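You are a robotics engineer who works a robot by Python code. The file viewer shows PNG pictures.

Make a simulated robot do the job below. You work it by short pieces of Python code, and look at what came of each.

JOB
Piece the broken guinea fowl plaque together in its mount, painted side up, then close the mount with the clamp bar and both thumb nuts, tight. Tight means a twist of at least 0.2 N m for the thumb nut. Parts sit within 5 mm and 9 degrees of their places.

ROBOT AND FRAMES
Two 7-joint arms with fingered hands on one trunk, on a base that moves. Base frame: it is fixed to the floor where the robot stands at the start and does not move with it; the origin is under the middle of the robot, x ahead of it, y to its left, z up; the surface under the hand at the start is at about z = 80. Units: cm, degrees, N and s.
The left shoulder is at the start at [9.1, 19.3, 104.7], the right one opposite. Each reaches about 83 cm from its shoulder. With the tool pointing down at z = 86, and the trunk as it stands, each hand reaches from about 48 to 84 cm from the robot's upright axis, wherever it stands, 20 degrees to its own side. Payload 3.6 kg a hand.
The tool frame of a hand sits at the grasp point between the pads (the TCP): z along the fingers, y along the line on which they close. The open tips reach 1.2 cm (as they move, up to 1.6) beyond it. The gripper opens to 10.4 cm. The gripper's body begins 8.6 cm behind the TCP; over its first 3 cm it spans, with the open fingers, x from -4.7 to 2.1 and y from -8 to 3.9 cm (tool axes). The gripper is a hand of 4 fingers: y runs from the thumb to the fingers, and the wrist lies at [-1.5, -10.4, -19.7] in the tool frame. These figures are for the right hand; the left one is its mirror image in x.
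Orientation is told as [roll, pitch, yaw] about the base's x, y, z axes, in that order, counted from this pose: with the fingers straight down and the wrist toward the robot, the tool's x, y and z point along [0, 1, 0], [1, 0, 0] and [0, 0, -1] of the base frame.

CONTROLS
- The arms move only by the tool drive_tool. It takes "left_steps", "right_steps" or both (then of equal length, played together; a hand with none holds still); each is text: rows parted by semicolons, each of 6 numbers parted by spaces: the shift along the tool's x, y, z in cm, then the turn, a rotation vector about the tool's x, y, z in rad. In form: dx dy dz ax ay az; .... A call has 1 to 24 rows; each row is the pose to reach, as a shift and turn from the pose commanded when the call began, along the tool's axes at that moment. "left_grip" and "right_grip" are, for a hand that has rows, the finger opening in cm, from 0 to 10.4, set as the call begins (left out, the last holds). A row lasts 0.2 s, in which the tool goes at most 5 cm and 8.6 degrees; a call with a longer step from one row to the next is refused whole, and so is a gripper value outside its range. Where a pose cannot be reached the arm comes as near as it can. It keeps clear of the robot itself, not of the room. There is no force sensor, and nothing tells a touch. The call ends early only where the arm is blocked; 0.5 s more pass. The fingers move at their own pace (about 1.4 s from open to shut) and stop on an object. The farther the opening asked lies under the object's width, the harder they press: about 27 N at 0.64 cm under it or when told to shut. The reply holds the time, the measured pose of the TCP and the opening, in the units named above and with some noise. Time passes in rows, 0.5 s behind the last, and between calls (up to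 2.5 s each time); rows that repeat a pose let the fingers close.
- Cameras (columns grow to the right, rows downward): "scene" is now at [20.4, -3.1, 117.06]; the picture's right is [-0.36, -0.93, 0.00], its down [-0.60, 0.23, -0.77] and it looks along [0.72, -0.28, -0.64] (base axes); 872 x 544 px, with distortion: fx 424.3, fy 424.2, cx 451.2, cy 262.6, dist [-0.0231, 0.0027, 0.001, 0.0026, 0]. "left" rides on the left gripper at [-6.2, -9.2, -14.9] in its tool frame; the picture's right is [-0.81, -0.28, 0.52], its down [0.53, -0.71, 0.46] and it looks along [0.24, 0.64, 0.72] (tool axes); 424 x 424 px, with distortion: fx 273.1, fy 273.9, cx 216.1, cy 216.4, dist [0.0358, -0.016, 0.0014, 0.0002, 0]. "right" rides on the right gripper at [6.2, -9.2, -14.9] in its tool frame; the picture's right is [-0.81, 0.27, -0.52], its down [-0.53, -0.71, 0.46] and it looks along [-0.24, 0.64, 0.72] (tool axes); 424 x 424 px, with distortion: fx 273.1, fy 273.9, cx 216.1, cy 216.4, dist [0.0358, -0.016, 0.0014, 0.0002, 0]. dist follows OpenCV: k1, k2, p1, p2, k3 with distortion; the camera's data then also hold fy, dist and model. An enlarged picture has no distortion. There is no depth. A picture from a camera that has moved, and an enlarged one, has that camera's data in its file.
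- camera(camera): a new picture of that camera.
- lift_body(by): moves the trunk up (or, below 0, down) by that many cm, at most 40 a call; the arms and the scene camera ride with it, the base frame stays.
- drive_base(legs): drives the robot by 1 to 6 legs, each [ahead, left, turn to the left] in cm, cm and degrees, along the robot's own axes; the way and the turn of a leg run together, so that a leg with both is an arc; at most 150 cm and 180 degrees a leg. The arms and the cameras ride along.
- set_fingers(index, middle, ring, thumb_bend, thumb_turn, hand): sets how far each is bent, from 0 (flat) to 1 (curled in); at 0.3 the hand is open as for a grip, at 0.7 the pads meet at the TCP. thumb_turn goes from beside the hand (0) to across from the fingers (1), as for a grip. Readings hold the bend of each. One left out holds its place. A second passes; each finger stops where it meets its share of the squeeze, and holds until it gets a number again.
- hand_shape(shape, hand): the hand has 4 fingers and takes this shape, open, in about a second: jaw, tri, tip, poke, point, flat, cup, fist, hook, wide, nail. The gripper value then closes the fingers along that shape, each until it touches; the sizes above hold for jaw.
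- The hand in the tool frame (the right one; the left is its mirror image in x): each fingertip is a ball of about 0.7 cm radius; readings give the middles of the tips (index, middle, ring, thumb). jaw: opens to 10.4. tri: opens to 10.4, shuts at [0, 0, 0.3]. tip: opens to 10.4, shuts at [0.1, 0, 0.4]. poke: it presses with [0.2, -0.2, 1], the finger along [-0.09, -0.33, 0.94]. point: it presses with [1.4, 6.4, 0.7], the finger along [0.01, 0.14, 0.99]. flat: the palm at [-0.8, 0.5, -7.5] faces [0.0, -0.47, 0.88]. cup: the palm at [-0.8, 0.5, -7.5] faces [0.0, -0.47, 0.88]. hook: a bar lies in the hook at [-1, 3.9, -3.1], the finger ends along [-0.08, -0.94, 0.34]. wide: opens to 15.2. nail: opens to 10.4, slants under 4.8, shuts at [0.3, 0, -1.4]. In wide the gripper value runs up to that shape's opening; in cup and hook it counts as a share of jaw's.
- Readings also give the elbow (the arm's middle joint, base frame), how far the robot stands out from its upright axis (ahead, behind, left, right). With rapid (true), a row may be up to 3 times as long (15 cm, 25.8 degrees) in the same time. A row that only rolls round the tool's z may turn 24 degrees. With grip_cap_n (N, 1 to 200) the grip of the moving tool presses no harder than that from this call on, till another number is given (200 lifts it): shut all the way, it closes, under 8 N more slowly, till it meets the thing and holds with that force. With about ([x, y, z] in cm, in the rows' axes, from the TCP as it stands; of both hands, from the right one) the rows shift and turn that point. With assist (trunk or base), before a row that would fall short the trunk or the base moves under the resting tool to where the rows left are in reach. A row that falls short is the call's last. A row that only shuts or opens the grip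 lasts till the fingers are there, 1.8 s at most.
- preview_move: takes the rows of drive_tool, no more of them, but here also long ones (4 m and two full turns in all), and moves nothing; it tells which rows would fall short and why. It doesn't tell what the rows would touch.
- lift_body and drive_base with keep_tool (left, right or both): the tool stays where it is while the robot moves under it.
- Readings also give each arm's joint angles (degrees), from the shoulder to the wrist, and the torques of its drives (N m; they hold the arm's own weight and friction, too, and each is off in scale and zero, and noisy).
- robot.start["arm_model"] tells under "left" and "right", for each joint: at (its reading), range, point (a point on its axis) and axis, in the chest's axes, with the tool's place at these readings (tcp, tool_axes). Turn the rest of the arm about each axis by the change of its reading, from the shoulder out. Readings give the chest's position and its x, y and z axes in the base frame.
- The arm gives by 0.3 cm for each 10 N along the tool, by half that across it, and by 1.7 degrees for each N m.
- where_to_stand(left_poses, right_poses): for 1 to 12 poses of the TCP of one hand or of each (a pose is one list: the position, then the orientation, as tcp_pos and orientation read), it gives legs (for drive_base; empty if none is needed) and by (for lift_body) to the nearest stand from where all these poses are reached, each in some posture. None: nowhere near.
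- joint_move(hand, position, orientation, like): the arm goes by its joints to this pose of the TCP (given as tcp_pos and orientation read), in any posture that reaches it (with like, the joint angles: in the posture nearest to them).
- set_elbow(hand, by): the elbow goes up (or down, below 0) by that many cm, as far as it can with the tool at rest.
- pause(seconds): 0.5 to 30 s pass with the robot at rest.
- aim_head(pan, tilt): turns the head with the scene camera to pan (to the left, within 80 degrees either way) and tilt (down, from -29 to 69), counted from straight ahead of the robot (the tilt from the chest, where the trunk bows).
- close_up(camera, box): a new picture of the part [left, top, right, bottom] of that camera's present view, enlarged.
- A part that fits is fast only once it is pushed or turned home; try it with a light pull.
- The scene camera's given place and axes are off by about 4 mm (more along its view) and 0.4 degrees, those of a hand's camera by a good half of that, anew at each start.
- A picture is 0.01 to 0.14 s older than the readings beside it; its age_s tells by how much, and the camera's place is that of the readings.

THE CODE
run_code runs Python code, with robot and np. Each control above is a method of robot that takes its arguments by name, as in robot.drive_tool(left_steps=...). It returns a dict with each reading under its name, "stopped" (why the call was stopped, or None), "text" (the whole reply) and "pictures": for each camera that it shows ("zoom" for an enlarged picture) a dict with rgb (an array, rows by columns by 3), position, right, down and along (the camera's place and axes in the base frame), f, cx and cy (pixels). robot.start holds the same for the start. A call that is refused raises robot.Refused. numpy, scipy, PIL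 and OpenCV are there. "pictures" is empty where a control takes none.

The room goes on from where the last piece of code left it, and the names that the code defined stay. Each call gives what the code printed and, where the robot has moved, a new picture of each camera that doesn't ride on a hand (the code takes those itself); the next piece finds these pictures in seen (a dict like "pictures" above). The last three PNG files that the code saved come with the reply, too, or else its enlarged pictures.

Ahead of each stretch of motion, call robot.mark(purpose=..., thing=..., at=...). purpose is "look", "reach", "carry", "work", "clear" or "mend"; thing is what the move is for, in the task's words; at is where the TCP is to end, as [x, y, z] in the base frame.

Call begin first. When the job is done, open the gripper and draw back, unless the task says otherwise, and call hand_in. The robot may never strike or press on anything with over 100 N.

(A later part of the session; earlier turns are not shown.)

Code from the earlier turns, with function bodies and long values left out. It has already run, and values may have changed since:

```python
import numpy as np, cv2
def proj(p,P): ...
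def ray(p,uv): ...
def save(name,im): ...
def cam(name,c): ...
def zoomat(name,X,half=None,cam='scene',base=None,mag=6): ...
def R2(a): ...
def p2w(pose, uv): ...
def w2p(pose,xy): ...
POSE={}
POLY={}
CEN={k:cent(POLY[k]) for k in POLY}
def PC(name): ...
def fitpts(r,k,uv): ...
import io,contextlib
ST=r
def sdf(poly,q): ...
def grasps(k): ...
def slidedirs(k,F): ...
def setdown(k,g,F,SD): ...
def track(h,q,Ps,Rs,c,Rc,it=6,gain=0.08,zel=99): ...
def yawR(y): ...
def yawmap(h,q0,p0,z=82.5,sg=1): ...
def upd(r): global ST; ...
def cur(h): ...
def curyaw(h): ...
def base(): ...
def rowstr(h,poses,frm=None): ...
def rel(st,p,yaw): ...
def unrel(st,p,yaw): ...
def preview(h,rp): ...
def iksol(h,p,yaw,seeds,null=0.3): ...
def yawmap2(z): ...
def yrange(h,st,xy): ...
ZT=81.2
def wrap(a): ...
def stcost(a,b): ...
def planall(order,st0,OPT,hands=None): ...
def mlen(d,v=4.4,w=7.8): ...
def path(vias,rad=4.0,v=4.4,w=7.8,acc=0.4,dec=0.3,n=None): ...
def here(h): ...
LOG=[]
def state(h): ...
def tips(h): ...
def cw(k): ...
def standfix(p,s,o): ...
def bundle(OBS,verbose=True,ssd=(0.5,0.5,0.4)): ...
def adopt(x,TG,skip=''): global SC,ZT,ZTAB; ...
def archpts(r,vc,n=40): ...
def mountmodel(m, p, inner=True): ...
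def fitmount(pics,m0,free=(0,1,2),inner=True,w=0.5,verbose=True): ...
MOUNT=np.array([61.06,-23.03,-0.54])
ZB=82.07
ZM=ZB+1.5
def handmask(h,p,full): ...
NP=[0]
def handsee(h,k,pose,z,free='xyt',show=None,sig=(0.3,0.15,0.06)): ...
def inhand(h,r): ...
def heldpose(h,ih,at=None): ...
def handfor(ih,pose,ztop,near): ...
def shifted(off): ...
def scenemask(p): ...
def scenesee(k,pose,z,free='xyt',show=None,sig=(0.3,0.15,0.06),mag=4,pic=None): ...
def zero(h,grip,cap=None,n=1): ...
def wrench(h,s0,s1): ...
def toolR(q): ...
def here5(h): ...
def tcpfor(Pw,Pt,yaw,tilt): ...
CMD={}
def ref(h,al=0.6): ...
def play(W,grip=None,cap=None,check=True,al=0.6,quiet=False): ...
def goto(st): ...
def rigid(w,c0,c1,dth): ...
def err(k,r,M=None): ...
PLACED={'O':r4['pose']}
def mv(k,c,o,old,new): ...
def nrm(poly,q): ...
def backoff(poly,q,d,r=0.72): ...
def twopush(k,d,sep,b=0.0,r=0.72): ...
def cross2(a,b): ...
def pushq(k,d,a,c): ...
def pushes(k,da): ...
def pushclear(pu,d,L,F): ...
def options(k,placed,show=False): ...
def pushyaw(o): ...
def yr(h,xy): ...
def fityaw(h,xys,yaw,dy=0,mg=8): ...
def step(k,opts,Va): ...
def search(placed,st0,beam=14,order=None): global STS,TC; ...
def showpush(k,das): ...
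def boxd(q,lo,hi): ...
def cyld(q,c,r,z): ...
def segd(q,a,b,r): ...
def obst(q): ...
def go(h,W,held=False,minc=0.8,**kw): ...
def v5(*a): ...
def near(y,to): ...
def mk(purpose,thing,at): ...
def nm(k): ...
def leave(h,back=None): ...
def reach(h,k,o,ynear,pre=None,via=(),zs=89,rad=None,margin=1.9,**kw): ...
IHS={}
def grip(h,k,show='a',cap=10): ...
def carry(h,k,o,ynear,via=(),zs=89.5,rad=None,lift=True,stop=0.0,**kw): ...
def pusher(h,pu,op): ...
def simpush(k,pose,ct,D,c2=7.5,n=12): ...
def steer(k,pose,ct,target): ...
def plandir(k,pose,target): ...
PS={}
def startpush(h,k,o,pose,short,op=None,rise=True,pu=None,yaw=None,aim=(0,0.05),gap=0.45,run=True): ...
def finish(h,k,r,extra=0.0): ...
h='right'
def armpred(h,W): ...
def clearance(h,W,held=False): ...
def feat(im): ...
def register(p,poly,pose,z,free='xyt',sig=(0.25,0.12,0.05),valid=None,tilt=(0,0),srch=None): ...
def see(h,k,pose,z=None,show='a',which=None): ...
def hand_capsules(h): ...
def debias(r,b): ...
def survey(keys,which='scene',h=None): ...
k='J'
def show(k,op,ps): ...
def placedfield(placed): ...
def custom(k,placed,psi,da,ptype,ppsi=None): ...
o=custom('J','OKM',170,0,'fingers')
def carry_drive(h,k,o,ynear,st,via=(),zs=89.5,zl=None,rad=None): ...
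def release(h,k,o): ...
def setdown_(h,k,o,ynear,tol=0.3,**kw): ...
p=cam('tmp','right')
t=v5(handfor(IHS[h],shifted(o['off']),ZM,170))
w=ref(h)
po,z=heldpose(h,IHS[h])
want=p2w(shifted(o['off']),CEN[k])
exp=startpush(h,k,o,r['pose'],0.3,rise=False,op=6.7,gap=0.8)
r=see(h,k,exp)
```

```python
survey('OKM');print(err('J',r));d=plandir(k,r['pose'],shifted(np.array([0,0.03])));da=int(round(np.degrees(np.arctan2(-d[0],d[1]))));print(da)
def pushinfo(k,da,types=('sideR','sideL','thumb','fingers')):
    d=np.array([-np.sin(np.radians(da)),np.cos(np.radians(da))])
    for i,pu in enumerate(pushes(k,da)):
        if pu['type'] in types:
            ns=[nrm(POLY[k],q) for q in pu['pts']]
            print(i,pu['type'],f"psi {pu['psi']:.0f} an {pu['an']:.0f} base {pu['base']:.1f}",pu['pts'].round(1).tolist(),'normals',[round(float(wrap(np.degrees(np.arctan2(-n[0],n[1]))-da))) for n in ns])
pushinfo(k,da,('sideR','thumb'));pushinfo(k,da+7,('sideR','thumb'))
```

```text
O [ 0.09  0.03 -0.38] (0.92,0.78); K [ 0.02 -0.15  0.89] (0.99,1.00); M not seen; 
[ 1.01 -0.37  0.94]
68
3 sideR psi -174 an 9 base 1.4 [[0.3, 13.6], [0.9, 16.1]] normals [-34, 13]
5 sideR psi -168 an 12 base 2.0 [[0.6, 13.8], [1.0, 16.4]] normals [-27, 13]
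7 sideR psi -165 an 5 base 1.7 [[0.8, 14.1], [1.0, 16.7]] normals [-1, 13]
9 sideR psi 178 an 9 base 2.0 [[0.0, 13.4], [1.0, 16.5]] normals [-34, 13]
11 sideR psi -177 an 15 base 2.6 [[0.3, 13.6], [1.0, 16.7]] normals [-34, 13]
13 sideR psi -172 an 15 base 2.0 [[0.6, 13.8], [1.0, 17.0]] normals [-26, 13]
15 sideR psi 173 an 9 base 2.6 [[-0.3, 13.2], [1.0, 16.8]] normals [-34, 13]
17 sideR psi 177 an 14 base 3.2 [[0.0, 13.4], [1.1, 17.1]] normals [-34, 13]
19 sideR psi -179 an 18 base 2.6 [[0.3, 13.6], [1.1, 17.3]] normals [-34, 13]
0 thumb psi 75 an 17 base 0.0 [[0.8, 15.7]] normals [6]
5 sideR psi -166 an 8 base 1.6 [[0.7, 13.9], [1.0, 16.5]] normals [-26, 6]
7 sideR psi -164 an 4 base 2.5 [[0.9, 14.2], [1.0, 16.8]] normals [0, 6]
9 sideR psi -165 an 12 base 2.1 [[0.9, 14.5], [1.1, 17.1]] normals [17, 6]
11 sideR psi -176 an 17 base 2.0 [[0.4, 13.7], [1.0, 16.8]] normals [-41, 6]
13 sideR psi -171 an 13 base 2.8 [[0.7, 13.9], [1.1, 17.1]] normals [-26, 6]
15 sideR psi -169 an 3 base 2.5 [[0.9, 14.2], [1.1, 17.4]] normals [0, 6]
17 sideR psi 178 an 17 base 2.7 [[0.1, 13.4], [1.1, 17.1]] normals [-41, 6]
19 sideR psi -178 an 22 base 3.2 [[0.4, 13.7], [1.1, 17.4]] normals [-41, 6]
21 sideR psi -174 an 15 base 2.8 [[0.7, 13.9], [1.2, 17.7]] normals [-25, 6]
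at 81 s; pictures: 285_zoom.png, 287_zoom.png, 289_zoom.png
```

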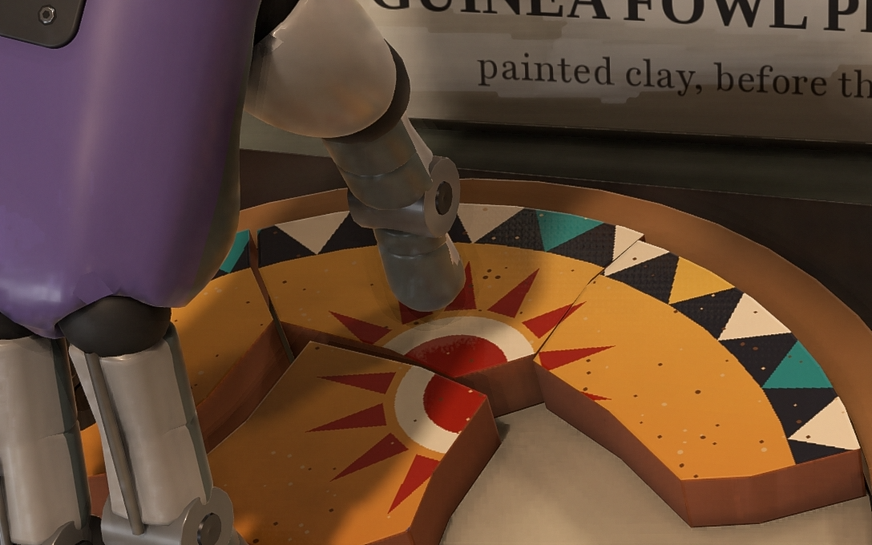

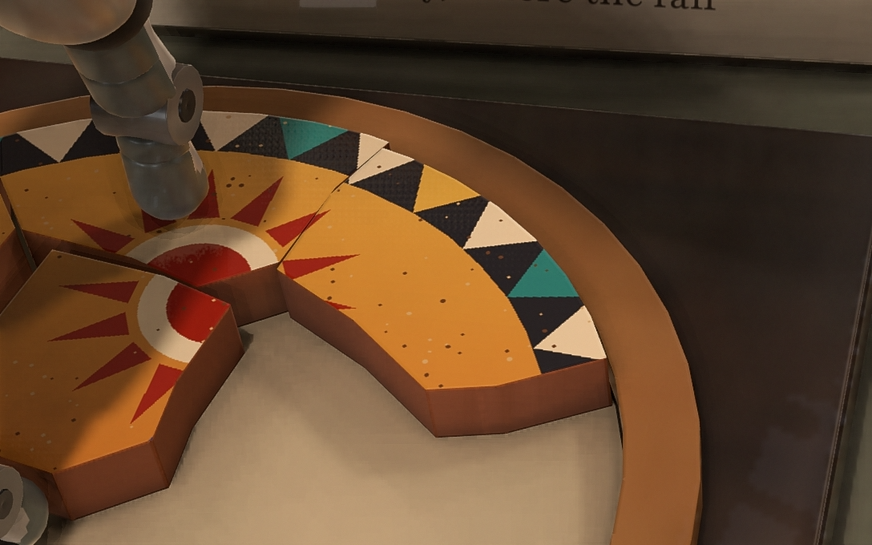

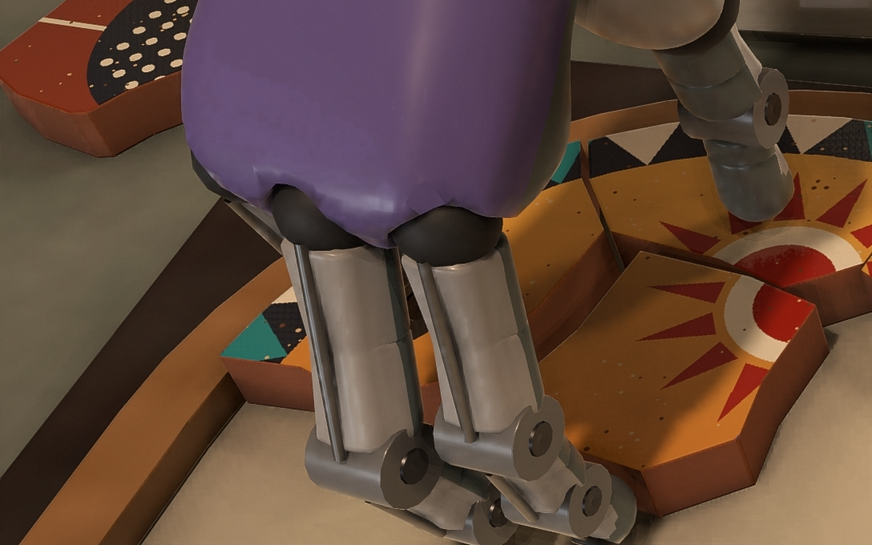

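```python
def sidepush(k,a,c,typ):
    """a: left, c: right ball (seen along the push); snapped onto the outline"""
    P2=[]
    for q in (np.array(a,float),np.array(c,float)):
        for _ in range(3): q=q+nrm(POLY[k],q)*(sdf(POLY[k],q)-0.72)
        P2.append(q)
    a,c=P2;sep=np.linalg.norm(c-a);e=np.degrees(np.arctan2(*(c-a)[::-1]));s=np.sqrt(sep**2-0.72)/2;sk=np.degrees(np.arctan2(0.85,2*s))
    return dict(type=typ,pts=np.array(P2),psi=wrap(e-90-sk if typ=='sideL' else e+90+sk),s=s,an=0,base=sep)
pu=sidepush(k,(-0.3,13.2),(0.87,15.8),'sideR');print(pu)
W=startpush(h,k,o,r['pose'],0.3,pu=pu,aim=(0,0.03),run=False);op=2*pu['s']-1.44
w=ref(h,0.3);A0=W[-5] if False else None
print(W.round(2))
```

```text
{'type': 'sideR', 'pts': array([[-0.29886409, 13.19832317],
       [ 0.85388303, 15.80254478]]), 'psi': np.float64(173.48604953871717), 's': np.float64(1.3593009331368366), 'an': 0, 'base': np.float64(2.847945945292273)}
[[ 77.3  -21.84  84.64 167.55   8.06]
 [ 77.3  -21.84  85.4  167.55   1.43]
 [ 76.32 -23.28  85.51 170.17   0.  ]
 [ 75.28 -24.82  85.36 172.98   0.  ]
 [ 74.94 -25.31  84.17 173.89   0.  ]
 [ 74.94 -25.31  83.42 173.89   0.  ]
 [ 75.07 -24.93  83.42 173.58   0.  ]
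 [ 75.26 -24.4   83.42 173.16   0.  ]
 [ 75.35 -24.14  83.42 172.95   0.  ]]
at 81 s; pictures: none, as the robot has not moved
```

```python
A0=W[5];A1=W[-1];mk('mend',nm(k)+': push it home from the side',A1)
w=ref(h,0.3);up=v5(w[0]-0.2,w[1],85.6,w[3],2)
play({h:np.array([(w+up)/2,up])},check=False,al=0.3,quiet=True)
go(h,np.vstack([path([up,A0+v5(0,0,2.1),A0],rad=0.7,v=1.6,acc=0.6,dec=0.4),path([A0,A1],v=0.6,acc=0.6,dec=0.4)]),grip={h:op},cap=200,al=0)
print(ST[h+'_fingertips'],w2p(MOUNT,tips(h)).round(2));exp=shifted(np.array([0.28,-0.1]));r=see(h,k,exp)
```

```text
clearance {'upper-petals': (4.5, 4)}
t=83.9 right rows 9 at [ 75.18 -24.15  83.42 173.2   -0.2 ] err [-0.17 -0.01  0.    0.25 -0.2 ] open 1.35
[[0.74, 1.31, 0.42], [-0.88, 1.43, 0.39], [-2.47, -0.71, -5.61], [0.22, -1.37, 0.32]] [[ 1.59 12.81]
 [-0.04 12.86]
 [-1.41 15.2 ]
 [ 1.36 15.54]]
scene J: cen [ 77.21 -21.32] th -2.52 z 83.57 tilt [0. 0.] score 0.349 seen 0.38
Traceback (most recent call last):
  File "code73", line 6, in <module>
    print(ST[h+'_fingertips'],w2p(MOUNT,tips(h)).round(2));exp=shifted(np.array([0.28,-0.1]));r=see(h,k,exp)
                                                                                                ~~~^^^^^^^^^
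ValueError: max() iterable argument is empty
at 84 s; pictures: scene, as.png
```

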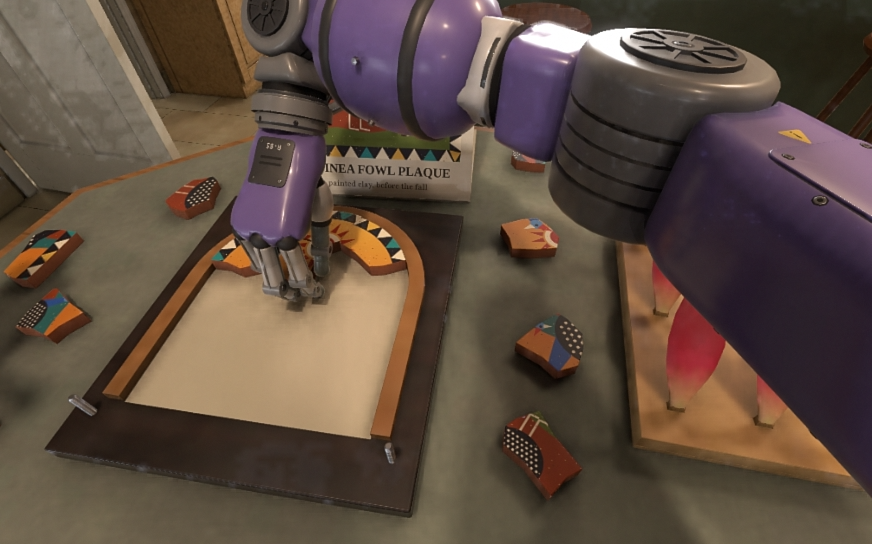

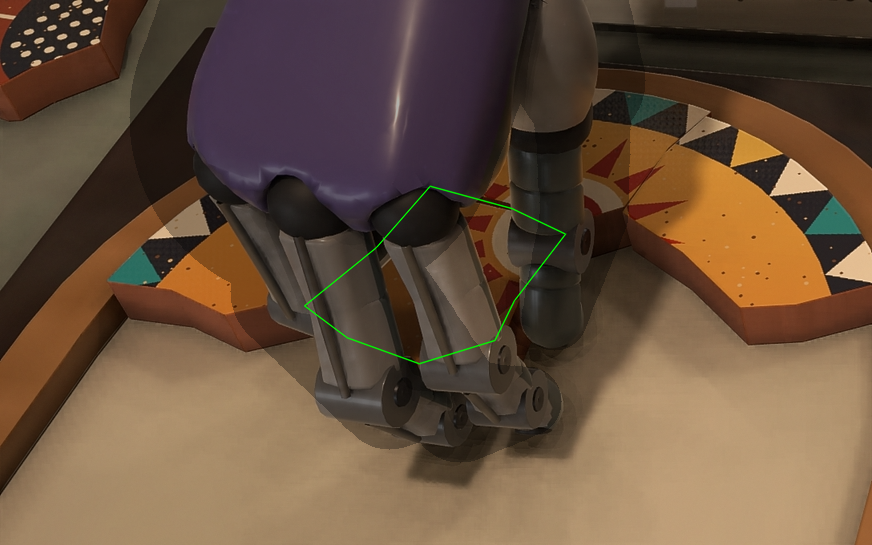

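```python
p=cam('tmp','left');print(proj(PC('tmp'),[*p2w(MOUNT,CEN['J']),ZM]));state(h);print('force',wrench(h,LOG[-2],LOG[-1]).round(1))
z=zoomat('l_tmp',[*p2w(MOUNT,CEN['J']),ZM],cam='left',base=PC('tmp'),mag=4)
save('a',np.hstack([cv2.resize(p['rgb'],None,fx=1.5,fy=1.5),cv2.resize(z['rgb'],None,fx=1.5,fy=1.5)]))
```

```text
Traceback (most recent call last):
  File "code74", line 2, in <module>
    p=cam('tmp','left');print(proj(PC('tmp'),[*p2w(MOUNT,CEN['J']),ZM]));state(h);print('force',wrench(h,LOG[-2],LOG[-1]).round(1))
                                   ~~^^^^^^^
KeyError: 't'
at 84 s; pictures: none, as the robot has not moved
```

```python
p=cam('l_tmpf','left');print(proj(PC('l_tmpf'),[*p2w(MOUNT,CEN['J']),ZM]));state(h);print('force',wrench(h,LOG[-2],LOG[-1]).round(1))
z=zoomat('l_tmp',[*p2w(MOUNT,CEN['J']),ZM],cam='left',base=PC('l_tmpf'),mag=4)
save('a',np.hstack([cv2.resize(p['rgb'],None,fx=1.5,fy=1.5),cv2.resize(z['rgb'],None,fx=1.5,fy=1.5)]))
```

```text
[414.09171838 120.09273586]
{'tcp_pos': [75.18, -24.15, 83.42], 'orientation': [0.1, -0.2, 173.2], 'opening': 1.35, 'bend': [0.66, 0.65, 0.95, 0.65, 1.0], 'fingertips': [[0.74, 1.31, 0.42], [-0.88, 1.43, 0.39], [-2.47, -0.71, -5.61], [0.22, -1.37, 0.32]], 'joint angles': [122.6, -3.2, -86.0, 48.7, 121.2, -100.9, -102.5], 'joint torques': [18.8, -0.38, 5.39, 0.7, 0.54, -0.19, 0.04], 'elbow': [71.8, -49.23, 102.83]} base [29.22, -45.59, 14.9] chest [36.54, -43.51, 105.43] t 83.9
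force [-0.7 -0.4 -1.8]
at 84 s; pictures: a.png
```

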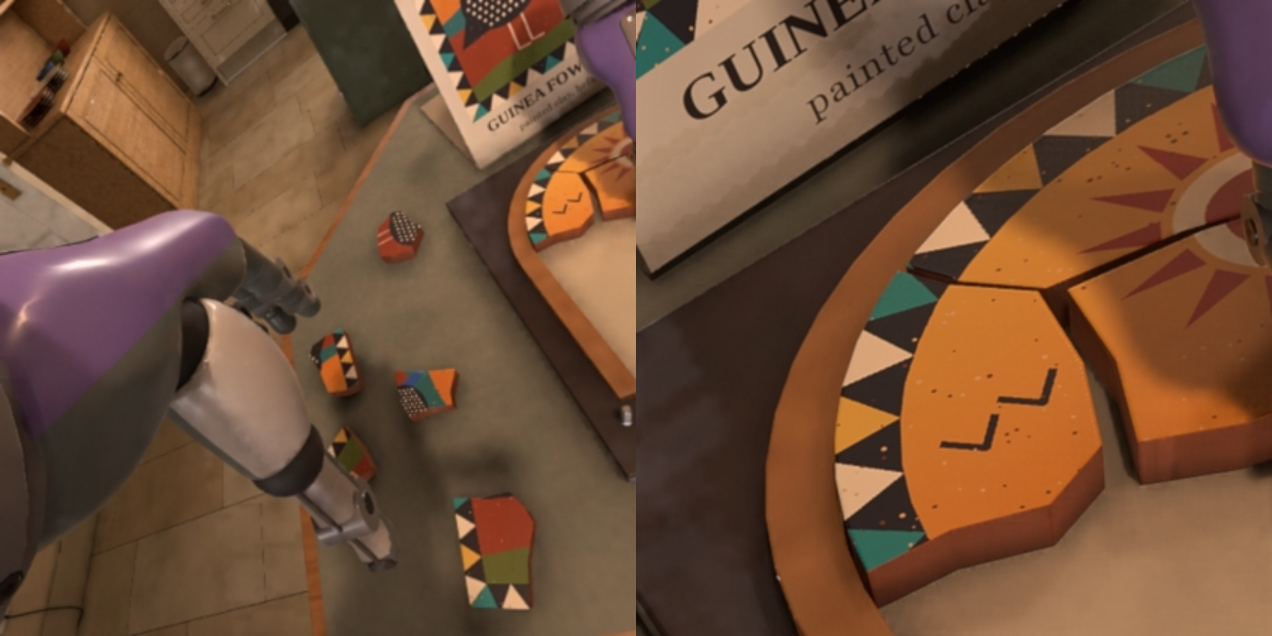

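```python
def othersee(hc,k,pose,refs,show=None,mag=3):
    NP[0]+=1;n=f'{hc[0]}_{NP[0]}';cam(n+'f',hc);full=PC(n+'f');zoomat(n,[*p2w(pose,CEN[k]),ZM],cam=hc,base=full,mag=mag);p=PC(n)
    oh='left' if hc=='right' else 'right';v=handmask(hc,p,full).astype(np.uint8)
    for a,b,r0,r1 in hand_capsules(oh):
        for t in np.linspace(0,1,12):
            w=a+(b-a)*t;d=(w-p['position'])@p['along'];uv=proj(p,w)
            if d>3 and np.abs(uv).max()<2e4: cv2.circle(v,(int(uv[0]),int(uv[1])),int((r0+(r1-r0)*t)*0.9*p['f']/d)+1,0,-1)
    v=v>0;B=[];im=p['rgb'].copy()
    for j in refs:
        q=register(p,POLY[j],PLACED[j],ZM,valid=v,sig=(0.15,0.06))
        if q and q['score']>0.7 and q['frac']>0.3: B.append(p2w(PLACED[j],CEN[j])-p2w(q['pose'],CEN[j]));print(' ref',j,B[-1].round(2),round(q['score'],2))
    r=register(p,POLY[k],pose,ZM,valid=v,sig=(0.3,0.15,0.06));r['cen']=p2w(r['pose'],CEN[k]);r['name']=n
    if show:
        im[~v]=im[~v]*0.6;cv2.polylines(im,[np.round(proj(p,fitpts(r,k,POLY[k]))*16).astype(np.int32)],True,(0,255,0),1,cv2.LINE_AA,4);save(show,cv2.resize(im,None,fx=1.4,fy=1.4))
    if B: r=debias(r,np.mean(B,0))
    print(f"{hc} cam {k}: score {r['score']:.2f} seen {r['frac']:.2f} err",err(k,r));return r
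r=othersee('left',k,exp,'OM',show='a')
```

```text
ref O [ 0.07 -0.09] 0.77
 ref M [ 0.08 -0.07] 0.96
left cam J: score 0.61 seen 0.61 err [ 0.39 -0.21  1.19]
at 84 s; pictures: a.png
```

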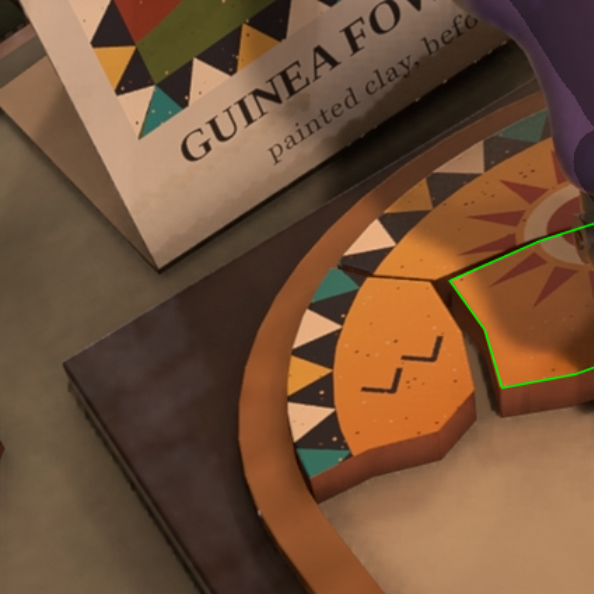

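```python
PS[h]['aim']=(-0.03,0.05);finish(h,k,r)
r=othersee('left',k,MOUNT,'OM',show='a')
op=options('G','OKMJ',6);pushinfo('G',10,('sideR','thumb'));pushinfo('G',20,('sideR','thumb'));pushinfo('G',30,('sideR','thumb'));show('G',op,range(-180,180,5))
```

```text
t=84.8 right rows 2 at [ 75.3  -23.74  83.29 171.9   -0.4 ] err [-0.25 -0.06 -0.13  0.14 -0.4 ] open 1.45
 ref M [ 0.07 -0.08] 0.96
left cam J: score 0.53 seen 0.75 err [-0.14 -0.02 -0.76]
  G psi 140 tot 3.9 ang 8 w 5.0 L 3.8@20 sideR psi 131 an 1 base 2.2
  G psi 145 tot 4.0 ang 6 w 5.1 L 4.2@20 sideR psi 131 an 1 base 2.2
  G psi -35 tot 4.1 ang 3 w 5.0 L 4.5@20 sideL psi -75 an 1 base 2.2
  G psi 135 tot 4.3 ang 12 w 5.1 L 3.5@20 sideR psi 131 an 1 base 2.2
  G psi 155 tot 4.3 ang 6 w 5.1 L 4.6@20 sideR psi 131 an 1 base 2.2
  G psi 150 tot 4.4 ang 4 w 5.1 L 4.6@20 sideR psi 131 an 1 base 2.2
1 sideR psi 93 an 20 base 1.6 [[1.9, 12.6], [4.4, 11.9]] normals [-27, -14]
3 sideR psi 96 an 6 base 1.9 [[2.2, 12.5], [4.7, 11.9]] normals [-27, 13]
5 sideR psi 104 an 13 base 1.1 [[2.4, 12.4], [5.0, 12.2]] normals [-27, 46]
7 sideR psi 91 an 7 base 1.8 [[1.6, 12.7], [4.7, 11.9]] normals [-35, 10]
9 sideR psi 97 an 18 base 2.2 [[1.8, 12.6], [5.0, 12.1]] normals [-27, 42]
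11 sideR psi 110 an 22 base 1.6 [[2.1, 12.5], [5.3, 12.8]] normals [-27, 62]
13 sideR psi 90 an 13 base 2.0 [[1.2, 12.9], [4.9, 12.1]] normals [-43, 35]
15 sideR psi 103 an 23 base 2.6 [[1.4, 12.8], [5.2, 12.8]] normals [-43, 62]
17 sideR psi 115 an 17 base 2.2 [[1.7, 12.6], [5.5, 13.4]] normals [-27, 62]
1 sideR psi 120 an 20 base 1.6 [[2.7, 12.3], [5.3, 12.8]] normals [-37, 52]
3 sideR psi 133 an 2 base 1.0 [[3.1, 12.2], [5.4, 13.3]] normals [-37, 52]
5 sideR psi 121 an 15 base 2.2 [[2.3, 12.5], [5.4, 13.3]] normals [-37, 52]
7 sideR psi 132 an 1 base 1.6 [[2.7, 12.4], [5.6, 13.8]] normals [-37, 52]
9 sideR psi 112 an 23 base 2.1 [[1.7, 12.7], [5.4, 13.3]] normals [-38, 52]
11 sideR psi 122 an 12 base 2.8 [[2.0, 12.6], [5.6, 13.8]] normals [-37, 52]
13 sideR psi 131 an 1 base 2.2 [[2.4, 12.5], [5.7, 14.2]] normals [-37, 52]
1 sideR psi 133 an 12 base 1.0 [[3.1, 12.2], [5.4, 13.3]] normals [-47, 42]
3 sideR psi 146 an 10 base 1.6 [[3.5, 12.1], [5.5, 13.7]] normals [-47, 42]
5 sideR psi 130 an 9 base 1.6 [[2.6, 12.4], [5.5, 13.7]] normals [-47, 42]
7 sideR psi 140 an 7 base 2.2 [[3.0, 12.2], [5.7, 14.1]] normals [-47, 42]
9 sideR psi 151 an 23 base 1.5 [[3.5, 12.1], [5.8, 14.4]] normals [-47, 42]
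11 sideR psi 127 an 7 base 2.2 [[2.2, 12.5], [5.7, 14.1]] normals [-47, 42]
13 sideR psi 136 an 15 base 2.9 [[2.6, 12.4], [5.8, 14.5]] normals [-47, 27]
15 sideR psi 144 an 23 base 2.3 [[3.1, 12.2], [6.0, 14.7]] normals [-47, 27]
  G psi -130 tot 6.7 ang 16 b -0.4 w 5.9 L 3.9@25 sideL psi -77 an 3 base 2.8
  G psi -115 tot 6.0 ang 15 b -0.0 w 5.4 L 4.4@25 sideL psi -77 an 3 base 2.8
  G psi -110 tot 4.6 ang 10 b -0.0 w 5.4 L 4.2@25 sideL psi -77 an 3 base 2.8
  G psi -105 tot 4.5 ang 11 b -0.0 w 5.4 L 3.9@25 sideL psi -77 an 3 base 2.8
  G psi -100 tot 6.0 ang 15 b 0.4 w 5.3 L 3.4@25 sideL psi -77 an 3 base 2.8
  G psi -95 tot 6.2 ang 17 b 0.2 w 5.5 L 3.2@25 sideL psi -77 an 3 base 2.8
  G psi -50 tot 6.4 ang 17 b -0.0 w 5.2 L 3.9@20 sideL psi -75 an 1 base 2.2
  G psi -45 tot 4.8 ang 12 b -0.0 w 5.1 L 4.7@40 sideL psi -45 an 5 base 1.7
  G psi -40 tot 4.4 ang 7 b -0.0 w 5.0 L 5.0@40 sideL psi -45 an 5 base 1.7
  G psi -35 tot 4.1 ang 3 b -0.0 w 5.0 L 4.5@20 sideL psi -75 an 1 base 2.2
  G psi -30 tot 4.5 ang 6 b -0.0 w 5.0 L 4.6@20 sideL psi -75 an 1 base 2.2
  G psi -25 tot 5.0 ang 11 b -0.0 w 5.1 L 4.5@20 sideL psi -75 an 1 base 2.2
  G psi -20 tot 6.1 ang 13 b -0.8 w 5.2 L 4.6@20 sideL psi -75 an 1 base 2.2
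  G psi 55 tot 6.8 ang 17 b -0.0 w 5.6 L 4.3@25 thumb psi 25 an 15 base 0.0
  G psi 60 tot 6.3 ang 15 b 0.2 w 5.5 L 4.2@25 thumb psi 25 an 15 base 0.0
  G psi 65 tot 6.4 ang 15 b -0.0 w 5.3 L 3.7@35 sideR psi 135 an 2 base 2.2
  G psi 70 tot 5.6 ang 13 b -0.0 w 5.3 L 3.6@35 sideR psi 135 an 2 base 2.2
  G psi 75 tot 5.6 ang 12 b -0.8 w 5.0 L 4.2@10 sideR psi 96 an 6 base 1.9
  G psi 100 tot 6.5 ang 17 b -0.2 w 6.0 L 3.0@25 sideR psi 129 an 3 base 2.8
  G psi 125 tot 5.6 ang 16 b -0.4 w 5.3 L 2.7@25 sideR psi 129 an 3 base 2.8
  G psi 130 tot 5.4 ang 16 b -0.2 w 5.2 L 3.2@25 sideR psi 129 an 3 base 2.8
  G psi 135 tot 4.3 ang 12 b -0.0 w 5.1 L 3.5@20 sideR psi 131 an 1 base 2.2
  G psi 140 tot 3.9 ang 8 b -0.0 w 5.0 L 3.8@20 sideR psi 131 an 1 base 2.2
  G psi 145 tot 4.0 ang 6 b 0.2 w 5.1 L 4.2@20 sideR psi 131 an 1 base 2.2
  G psi 150 tot 4.4 ang 4 b 0.6 w 5.1 L 4.6@20 sideR psi 131 an 1 base 2.2
  G psi 155 tot 4.3 ang 6 b 0.2 w 5.1 L 4.6@20 sideR psi 131 an 1 base 2.2
  G psi 160 tot 4.7 ang 11 b -0.0 w 5.1 L 4.6@20 sideR psi 131 an 1 base 2.2
  G psi 165 tot 6.4 ang 16 b -0.0 w 5.2 L 4.5@20 sideR psi 131 an 1 base 2.2
at 85 s; pictures: scene, a.png
```

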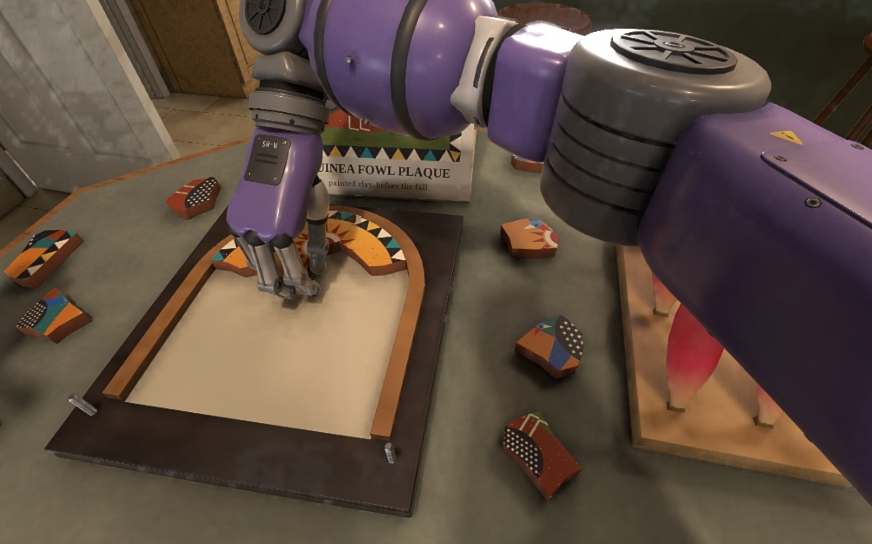

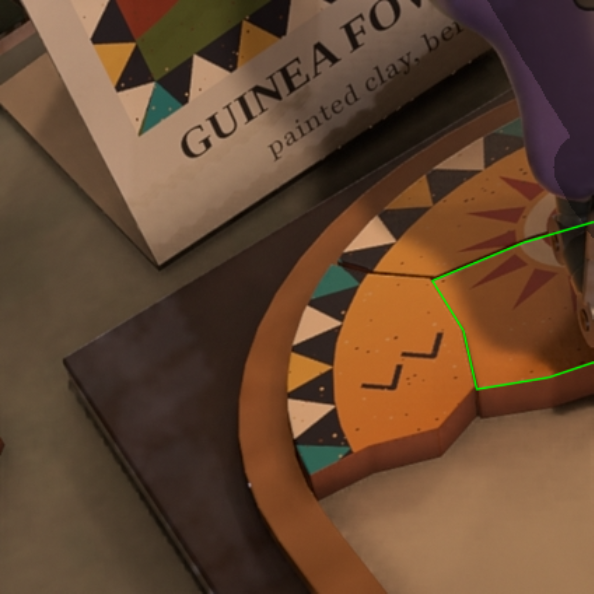

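```python
PLACED['J']=r['pose'];k='G';o=op[140]
with contextlib.redirect_stdout(io.StringIO()): q=scenesee(k,POSE[k],ZT)
if q: print(q['cen']-cw(k),q['score'],q['frac'])
reach(h,k,o,6,pre=leave(h,PS[h]['back']),zs=89)
survey('OKMJ');print(ST[h+'_elbow'])
r=grip(h,k)
```

```text
[-0.03304103  0.03571921] 0.9505736010801225 1.0
clearance {'petals': (3.2, 25), 'rack': (5.2, 25), 'card': (5.6, 25), 'fore-petals': (2.1, 25), 'upper-petals': (4.0, 25)}
t=91.0 right rows 26 at [ 86.2  -45.75  81.31   5.8   -0.1 ] err [-0.07 -0.   -0.03  0.25 -0.1 ] open 6.98
O [ 0.07  0.03 -0.42] (0.99,1.00); K [ 0.01 -0.15  0.89] (0.99,1.00); M [-0.03  0.09  0.33] (0.99,1.00); J [-0.11 -0.02  0.79] (0.99,1.00); 
[70.64, -75.66, 107.96]
t=92.5 right grip 0 -> 4.67 [86.19, -45.77, 81.31]
right cam G: cen [ 86.04 -45.77] th -136.00 z 81.36 tilt [ 3.5 -1.9] score 0.539 seen 0.54
moved [-0.11 -0.01] -1.5 tips to outline [0.37 0.47 0.58] tip z [0.95 0.88 1.06]
at 93 s; pictures: scene, a.png
```

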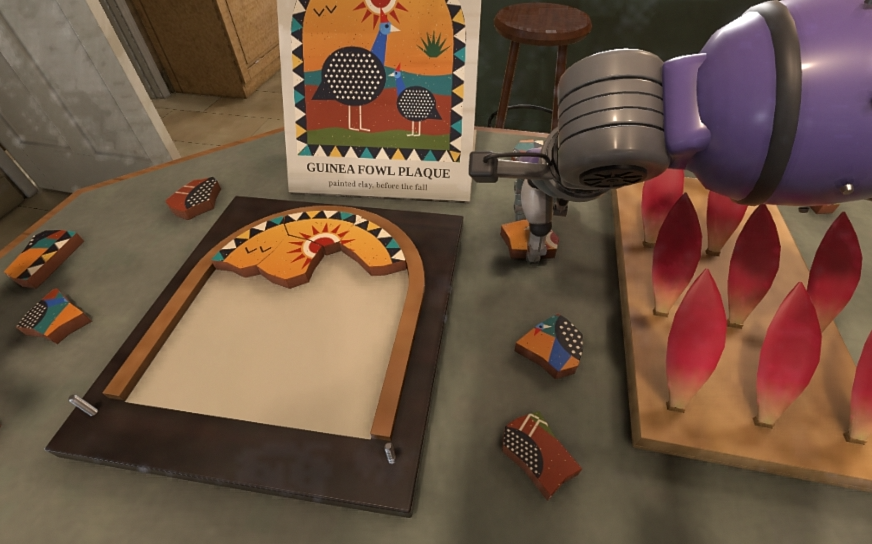

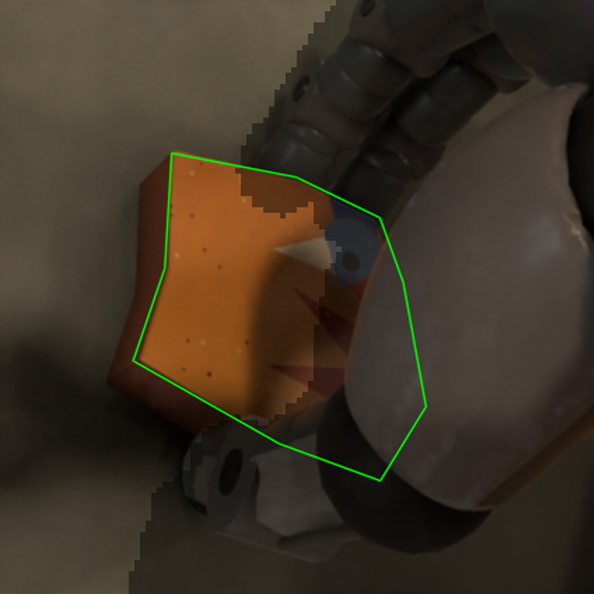

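```python
def handmask(h,p,full):
    m=np.ones((424,424),np.uint8)
    poly=np.array([(424,140),(290,140),(262,165),(262,207),(243,235),(231,262),(226,292),(214,303),(185,322),(170,370),(200,400),(260,424),(424,424)])
    if h=='left': poly=np.c_[432-poly[:,0],poly[:,1]];poly[poly[:,0]==8,0]=0
    cv2.fillPoly(m,[poly.astype(np.int32)],0)
    pos,R=cur(h);T=np.array(ST[h+'_fingertips']);sx=1 if h=='right' else -1
    for i,kn in ((0,(0.9*sx,5.0,-5)),(1,(-1.1*sx,5.0,-5)),(3,(0.3*sx,-5.5,-4))):
        mid=(T[i]+kn)/2+[0,0.6*np.sign(kn[1]),0.3]
        for a,b_,r0,r1 in((T[i],mid,0.75,1.1),(mid,np.array(kn),1.1,1.2)):
            for t in np.linspace(0,1,8):
                w=pos+R@(a+(b_-a)*t);uv=proj(full,w);cv2.circle(m,(int(uv[0]),int(uv[1])),int((r0+(r1-r0)*t)*273/np.linalg.norm(w-full['position']))+1,0,-1)
    if p is full: return m>0
    H,W=p['rgb'].shape[:2];gg=np.stack(np.meshgrid(np.arange(0,W,4),np.arange(0,H,4)),-1).reshape(-1,2)
    uv=proj(full,p['position']+ray(p,gg)*20).reshape(len(range(0,H,4)),-1,2).astype(np.float32)
    return cv2.resize(cv2.remap(m,uv[...,0],uv[...,1],0),(W,H),interpolation=0)>0
r=handsee(h,k,POSE[k],ZT,show='a',sig=(0.15,0.06));IHS[h]=inhand(h,r);print(r['cen']-cw(k))
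r=setdown_(h,k,o,140)
```

```text
right cam G: cen [ 85.98 -45.72] th -136.23 z 81.46 tilt [0. 0.] score 0.604 seen 0.64
[-0.18023572  0.03762414]
clearance {'petals': (3.7, 0), 'rack': (2.3, 0), 'card': (4.3, 0), 'fore-petals': (1.6, 22), 'upper-petals': (1.1, 22)}
t=97.5 right rows 23 at [ 73.23 -26.92  83.53 141.4   -0.2 ] err [ 0.09  0.13  0.13 -0.09 -0.2 ] open 4.52
right cam G: cen [ 73.38 -27.52] th -0.15 z 83.66 tilt [ 0.1 -0.8] score 0.887 seen 0.65
want [ 73.26 -27.23] 83.57 in-hand z 83.68 elbow [74.18, -60.24, 102.99]
t=99.0 right grip 5.72 -> 5.64 [73.23, -26.92, 83.55]
scene G: cen [ 73.44 -27.25] th -0.20 z 83.57 tilt [0. 0.] score 0.934 seen 1.00
right cam G: cen [ 73.39 -27.48] th 0.20 z 83.57 tilt [0. 0.] score 0.906 seen 0.69
  err [ 1.32 -3.39  0.34]
at 99 s; pictures: scene, a.png
```

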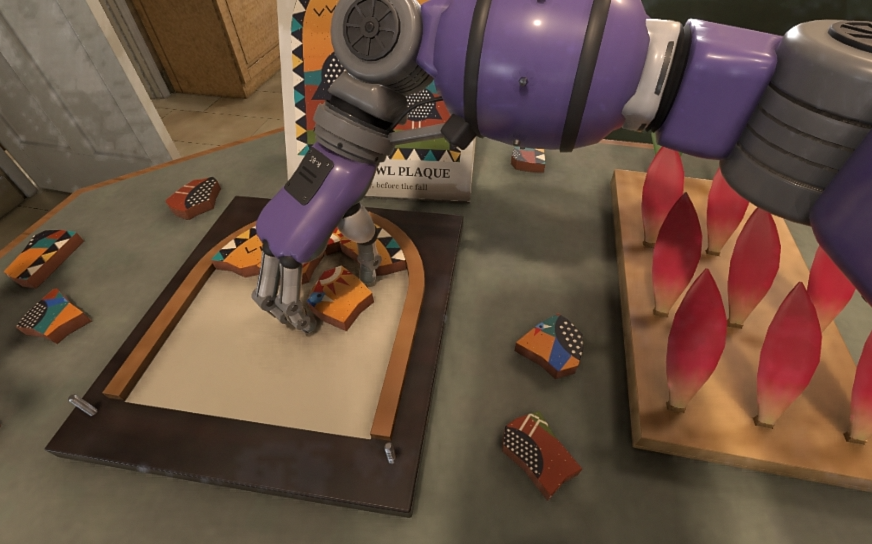

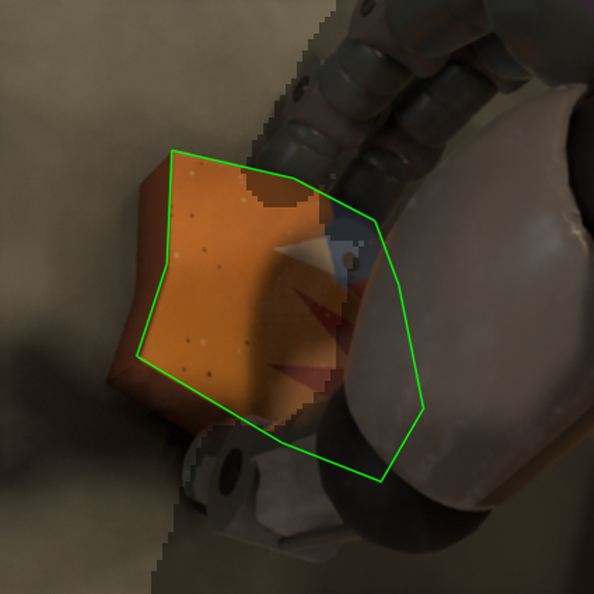

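```python
def sidego(h,k,pose,pu,short,aim=(0,0.04),purpose='work',gap=0.5):
    target=shifted(np.array(aim));d=plandir(k,pose,target);w=ref(h);op=2*pu['s']-1.44;PT,tl=pusher(h,pu,op)
    mid=pu['pts'].mean(0);y0=near(pu['psi']+pose[2],w[3]);y1=y0+wrap(MOUNT[2]-pose[2])
    PS[h]=dict(q=None,d=d,back=-R2(pose[2])@np.array([d[1],-d[0]]),aim=aim)
    A0=tcpfor([*p2w(pose,mid-gap*d),ZB+1.02],PT,y0,0);A1=tcpfor([*p2w(target,mid-short*d),ZB+1.02],PT,y1,0);mk(purpose,nm(k)+': push it home',A1)
    up=v5(w[:2],ZM+1.9,w[3]);play({h:np.array([(w+up)/2,up])},check=False,quiet=True)
    go(h,np.vstack([path([up,A0+v5(0,0,2.05),A0],rad=0.7,v=1.7,acc=0.6,dec=0.4,n=5),path([A0,A1],v=0.8,acc=0.5,dec=0.35)]),grip={h:op},cap=200,al=0)
    return np.r_[p2w(target,-short*d),target[2]]
exp=sidego(h,k,r['pose'],o['push'],0.4);print(ST[h+'_elbow'],'expected',w2p(MOUNT,p2w(exp,CEN[k]))-CEN[k])
r=see(h,k,exp)
```

```text
clearance {'fore-petals': (2.4, 11), 'upper-petals': (2.1, 11)}
t=102.6 right rows 12 at [ 7.369e+01 -2.755e+01  8.315e+01  1.301e+02  1.000e-01] err [ 0.05  0.04 -0.29 -0.06  0.1 ] open 2.24
[74.26, -62.61, 102.8] expected [ 0.14185917 -0.33399997]
scene G: cen [ 76.53 -26.17] th -1.50 z 83.57 tilt [0. 0.] score 0.833 seen 0.89
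right cam G: cen [ 76.33 -26.09] th -7.38 z 83.57 tilt [0. 0.] score 0.272 seen 0.06
  err [ 0.21 -0.29 -0.96]
at 103 s; pictures: scene, as.png, ah.png
```

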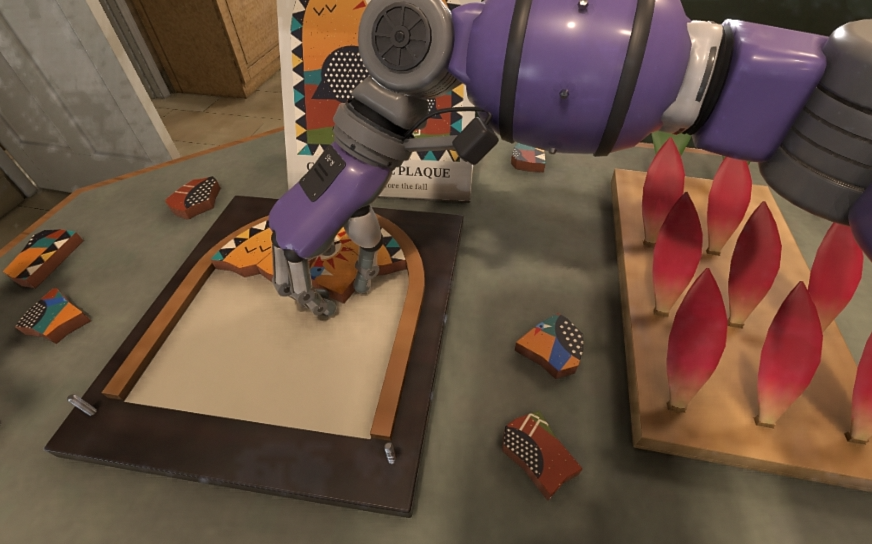

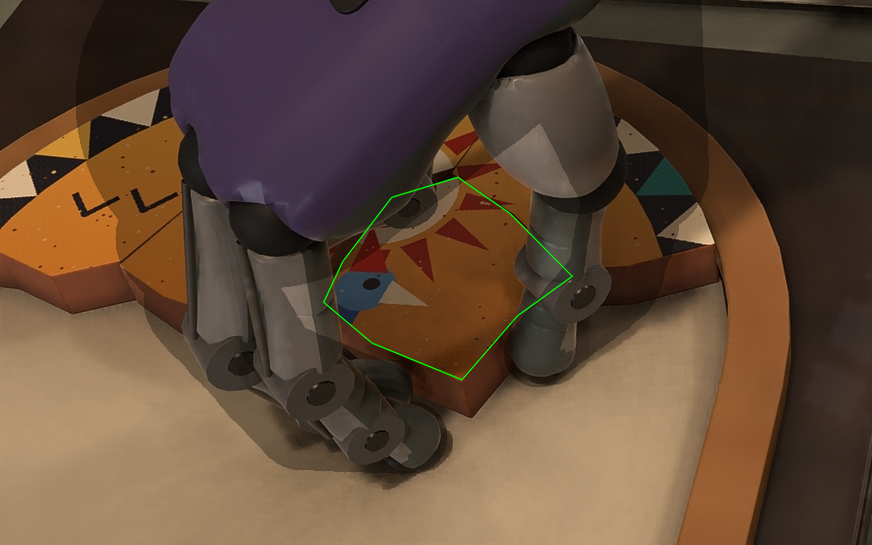

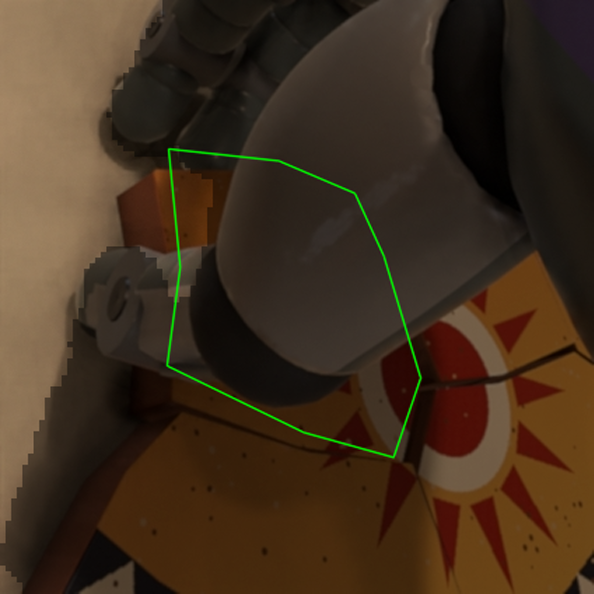

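```python
def finish(h,k,r,extra=0.0,dz=None):
    w=CMD[h];target=shifted(np.array(PS[h]['aim'])+extra*PS[h]['d'])
    if PS[h]['q'] is None: e=rigid(w,r['cen'],p2w(target,CEN[k]),wrap(MOUNT[2]-r['pose'][2]))
    else:
        D,pred=steer(k,r['pose'],p2w(r['pose'],PS[h]['q']),target);e=w+v5(D);print('push',D.round(2),'predict',err(k,dict(pose=pred,cen=p2w(pred,CEN[k]))))
    e[2]+=np.clip(w[2]-here(h)[2],0,0.3)*0.5 if dz is None else dz
    mk('work',nm(k)+': push it home',e);play({h:path([w,e],v=0.6,acc=0.6,dec=0.45)},al=0,check=False)
PS[h]['aim']=(0,0.02);finish(h,k,r)
r=see(h,k,MOUNT,which='scene');PLACED[k]=r['pose']
op=options('N','OKMJG');show('N',op,range(-180,180,5));pushinfo('N',-5,('sideR','thumb','fingers'));pushinfo('N',0,('thumb','fingers'))
```

```text
t=103.5 right rows 2 at [ 7.395e+01 -2.745e+01  8.348e+01  1.309e+02  1.000e-01] err [-0.02 -0.02 -0.1  -0.22  0.1 ] open 2.24
scene G: cen [ 76.77 -25.97] th 0.35 z 83.57 tilt [0. 0.] score 0.829 seen 0.94
  err [ 0.01 -0.06  0.89]
  N psi -180 tot 6.7 ang 17 b 0.8 w 5.8 L 2.6@-5 fingers psi -176 an 6 base 1.2
  N psi -175 tot 5.9 ang 16 b -0.0 w 6.0 L 2.7@-5 fingers psi -176 an 6 base 1.2
  N psi -170 tot 4.2 ang 6 b 0.4 w 5.9 L 2.9@-5 fingers psi -176 an 6 base 1.2
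  N psi -165 tot 4.6 ang 12 b -0.0 w 6.0 L 2.9@-5 fingers psi -176 an 6 base 1.2
  N psi -160 tot 6.7 ang 17 b 0.2 w 6.1 L 4.2@-5 fingers psi -176 an 6 base 1.2
  N psi -5 tot 7.2 ang 17 b 0.8 w 6.4 L 3.8@-5 thumb psi -5 an 16 base 0.0
  N psi 0 tot 5.7 ang 16 b -0.0 w 6.2 L 2.7@-5 thumb psi -5 an 16 base 0.0
  N psi 5 tot 4.4 ang 11 b -0.0 w 6.0 L 3.0@-5 thumb psi -5 an 16 base 0.0
  N psi 10 tot 4.3 ang 7 b -0.0 w 6.0 L 3.6@-5 thumb psi -5 an 16 base 0.0
  N psi 15 tot 4.8 ang 5 b -0.0 w 5.9 L 5.1@-5 thumb psi -5 an 16 base 0.0
  N psi 165 tot 7.4 ang 17 b -0.8 w 7.0 L 3.3@-10 fingers psi 176 an 2 base 1.2
0 thumb psi -5 an 16 base 0.0 [[7.7, 9.8]] normals [16]
1 fingers psi 176 an 5 base 0.6 [[6.4, 10.0], [8.1, 9.9]] normals [-23, 16]
2 fingers psi -176 an 6 base 1.2 [[6.7, 9.8], [8.4, 9.9]] normals [-23, 16]
3 fingers psi -170 an 3 base 0.8 [[7.0, 9.7], [8.6, 10.0]] normals [-4, 16]
5 sideR psi 104 an 2 base 1.5 [[5.9, 10.2], [8.5, 10.0]] normals [-23, 16]
7 sideR psi 108 an 5 base 2.1 [[6.2, 10.1], [8.8, 10.0]] normals [-23, 16]
9 sideR psi 113 an 16 base 1.7 [[6.5, 9.9], [9.1, 10.1]] normals [-23, 1]
11 sideR psi 99 an 1 base 2.1 [[5.6, 10.4], [8.8, 10.0]] normals [-23, 16]
13 sideR psi 103 an 12 base 2.9 [[5.9, 10.2], [9.1, 10.1]] normals [-23, 1]
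15 sideR psi 105 an 15 base 2.3 [[6.2, 10.1], [9.4, 10.1]] normals [-23, 1]
17 sideR psi 95 an 19 base 2.7 [[5.4, 10.6], [9.1, 10.1]] normals [-41, 1]
19 sideR psi 98 an 12 base 3.5 [[5.6, 10.4], [9.4, 10.1]] normals [-23, 1]
21 sideR psi 100 an 14 base 2.9 [[5.9, 10.2], [9.7, 10.0]] normals [-23, 1]
0 thumb psi 0 an 11 base 0.0 [[8.0, 9.9]] normals [11]
1 fingers psi -176 an 3 base 0.6 [[6.7, 9.8], [8.4, 10.0]] normals [-28, 11]
2 fingers psi -170 an 3 base 1.5 [[7.0, 9.7], [8.7, 10.0]] normals [-7, 11]
3 fingers psi -169 an 11 base 1.1 [[7.3, 9.7], [9.0, 10.1]] normals [11, 11]
at 103 s; pictures: scene, as.png
```

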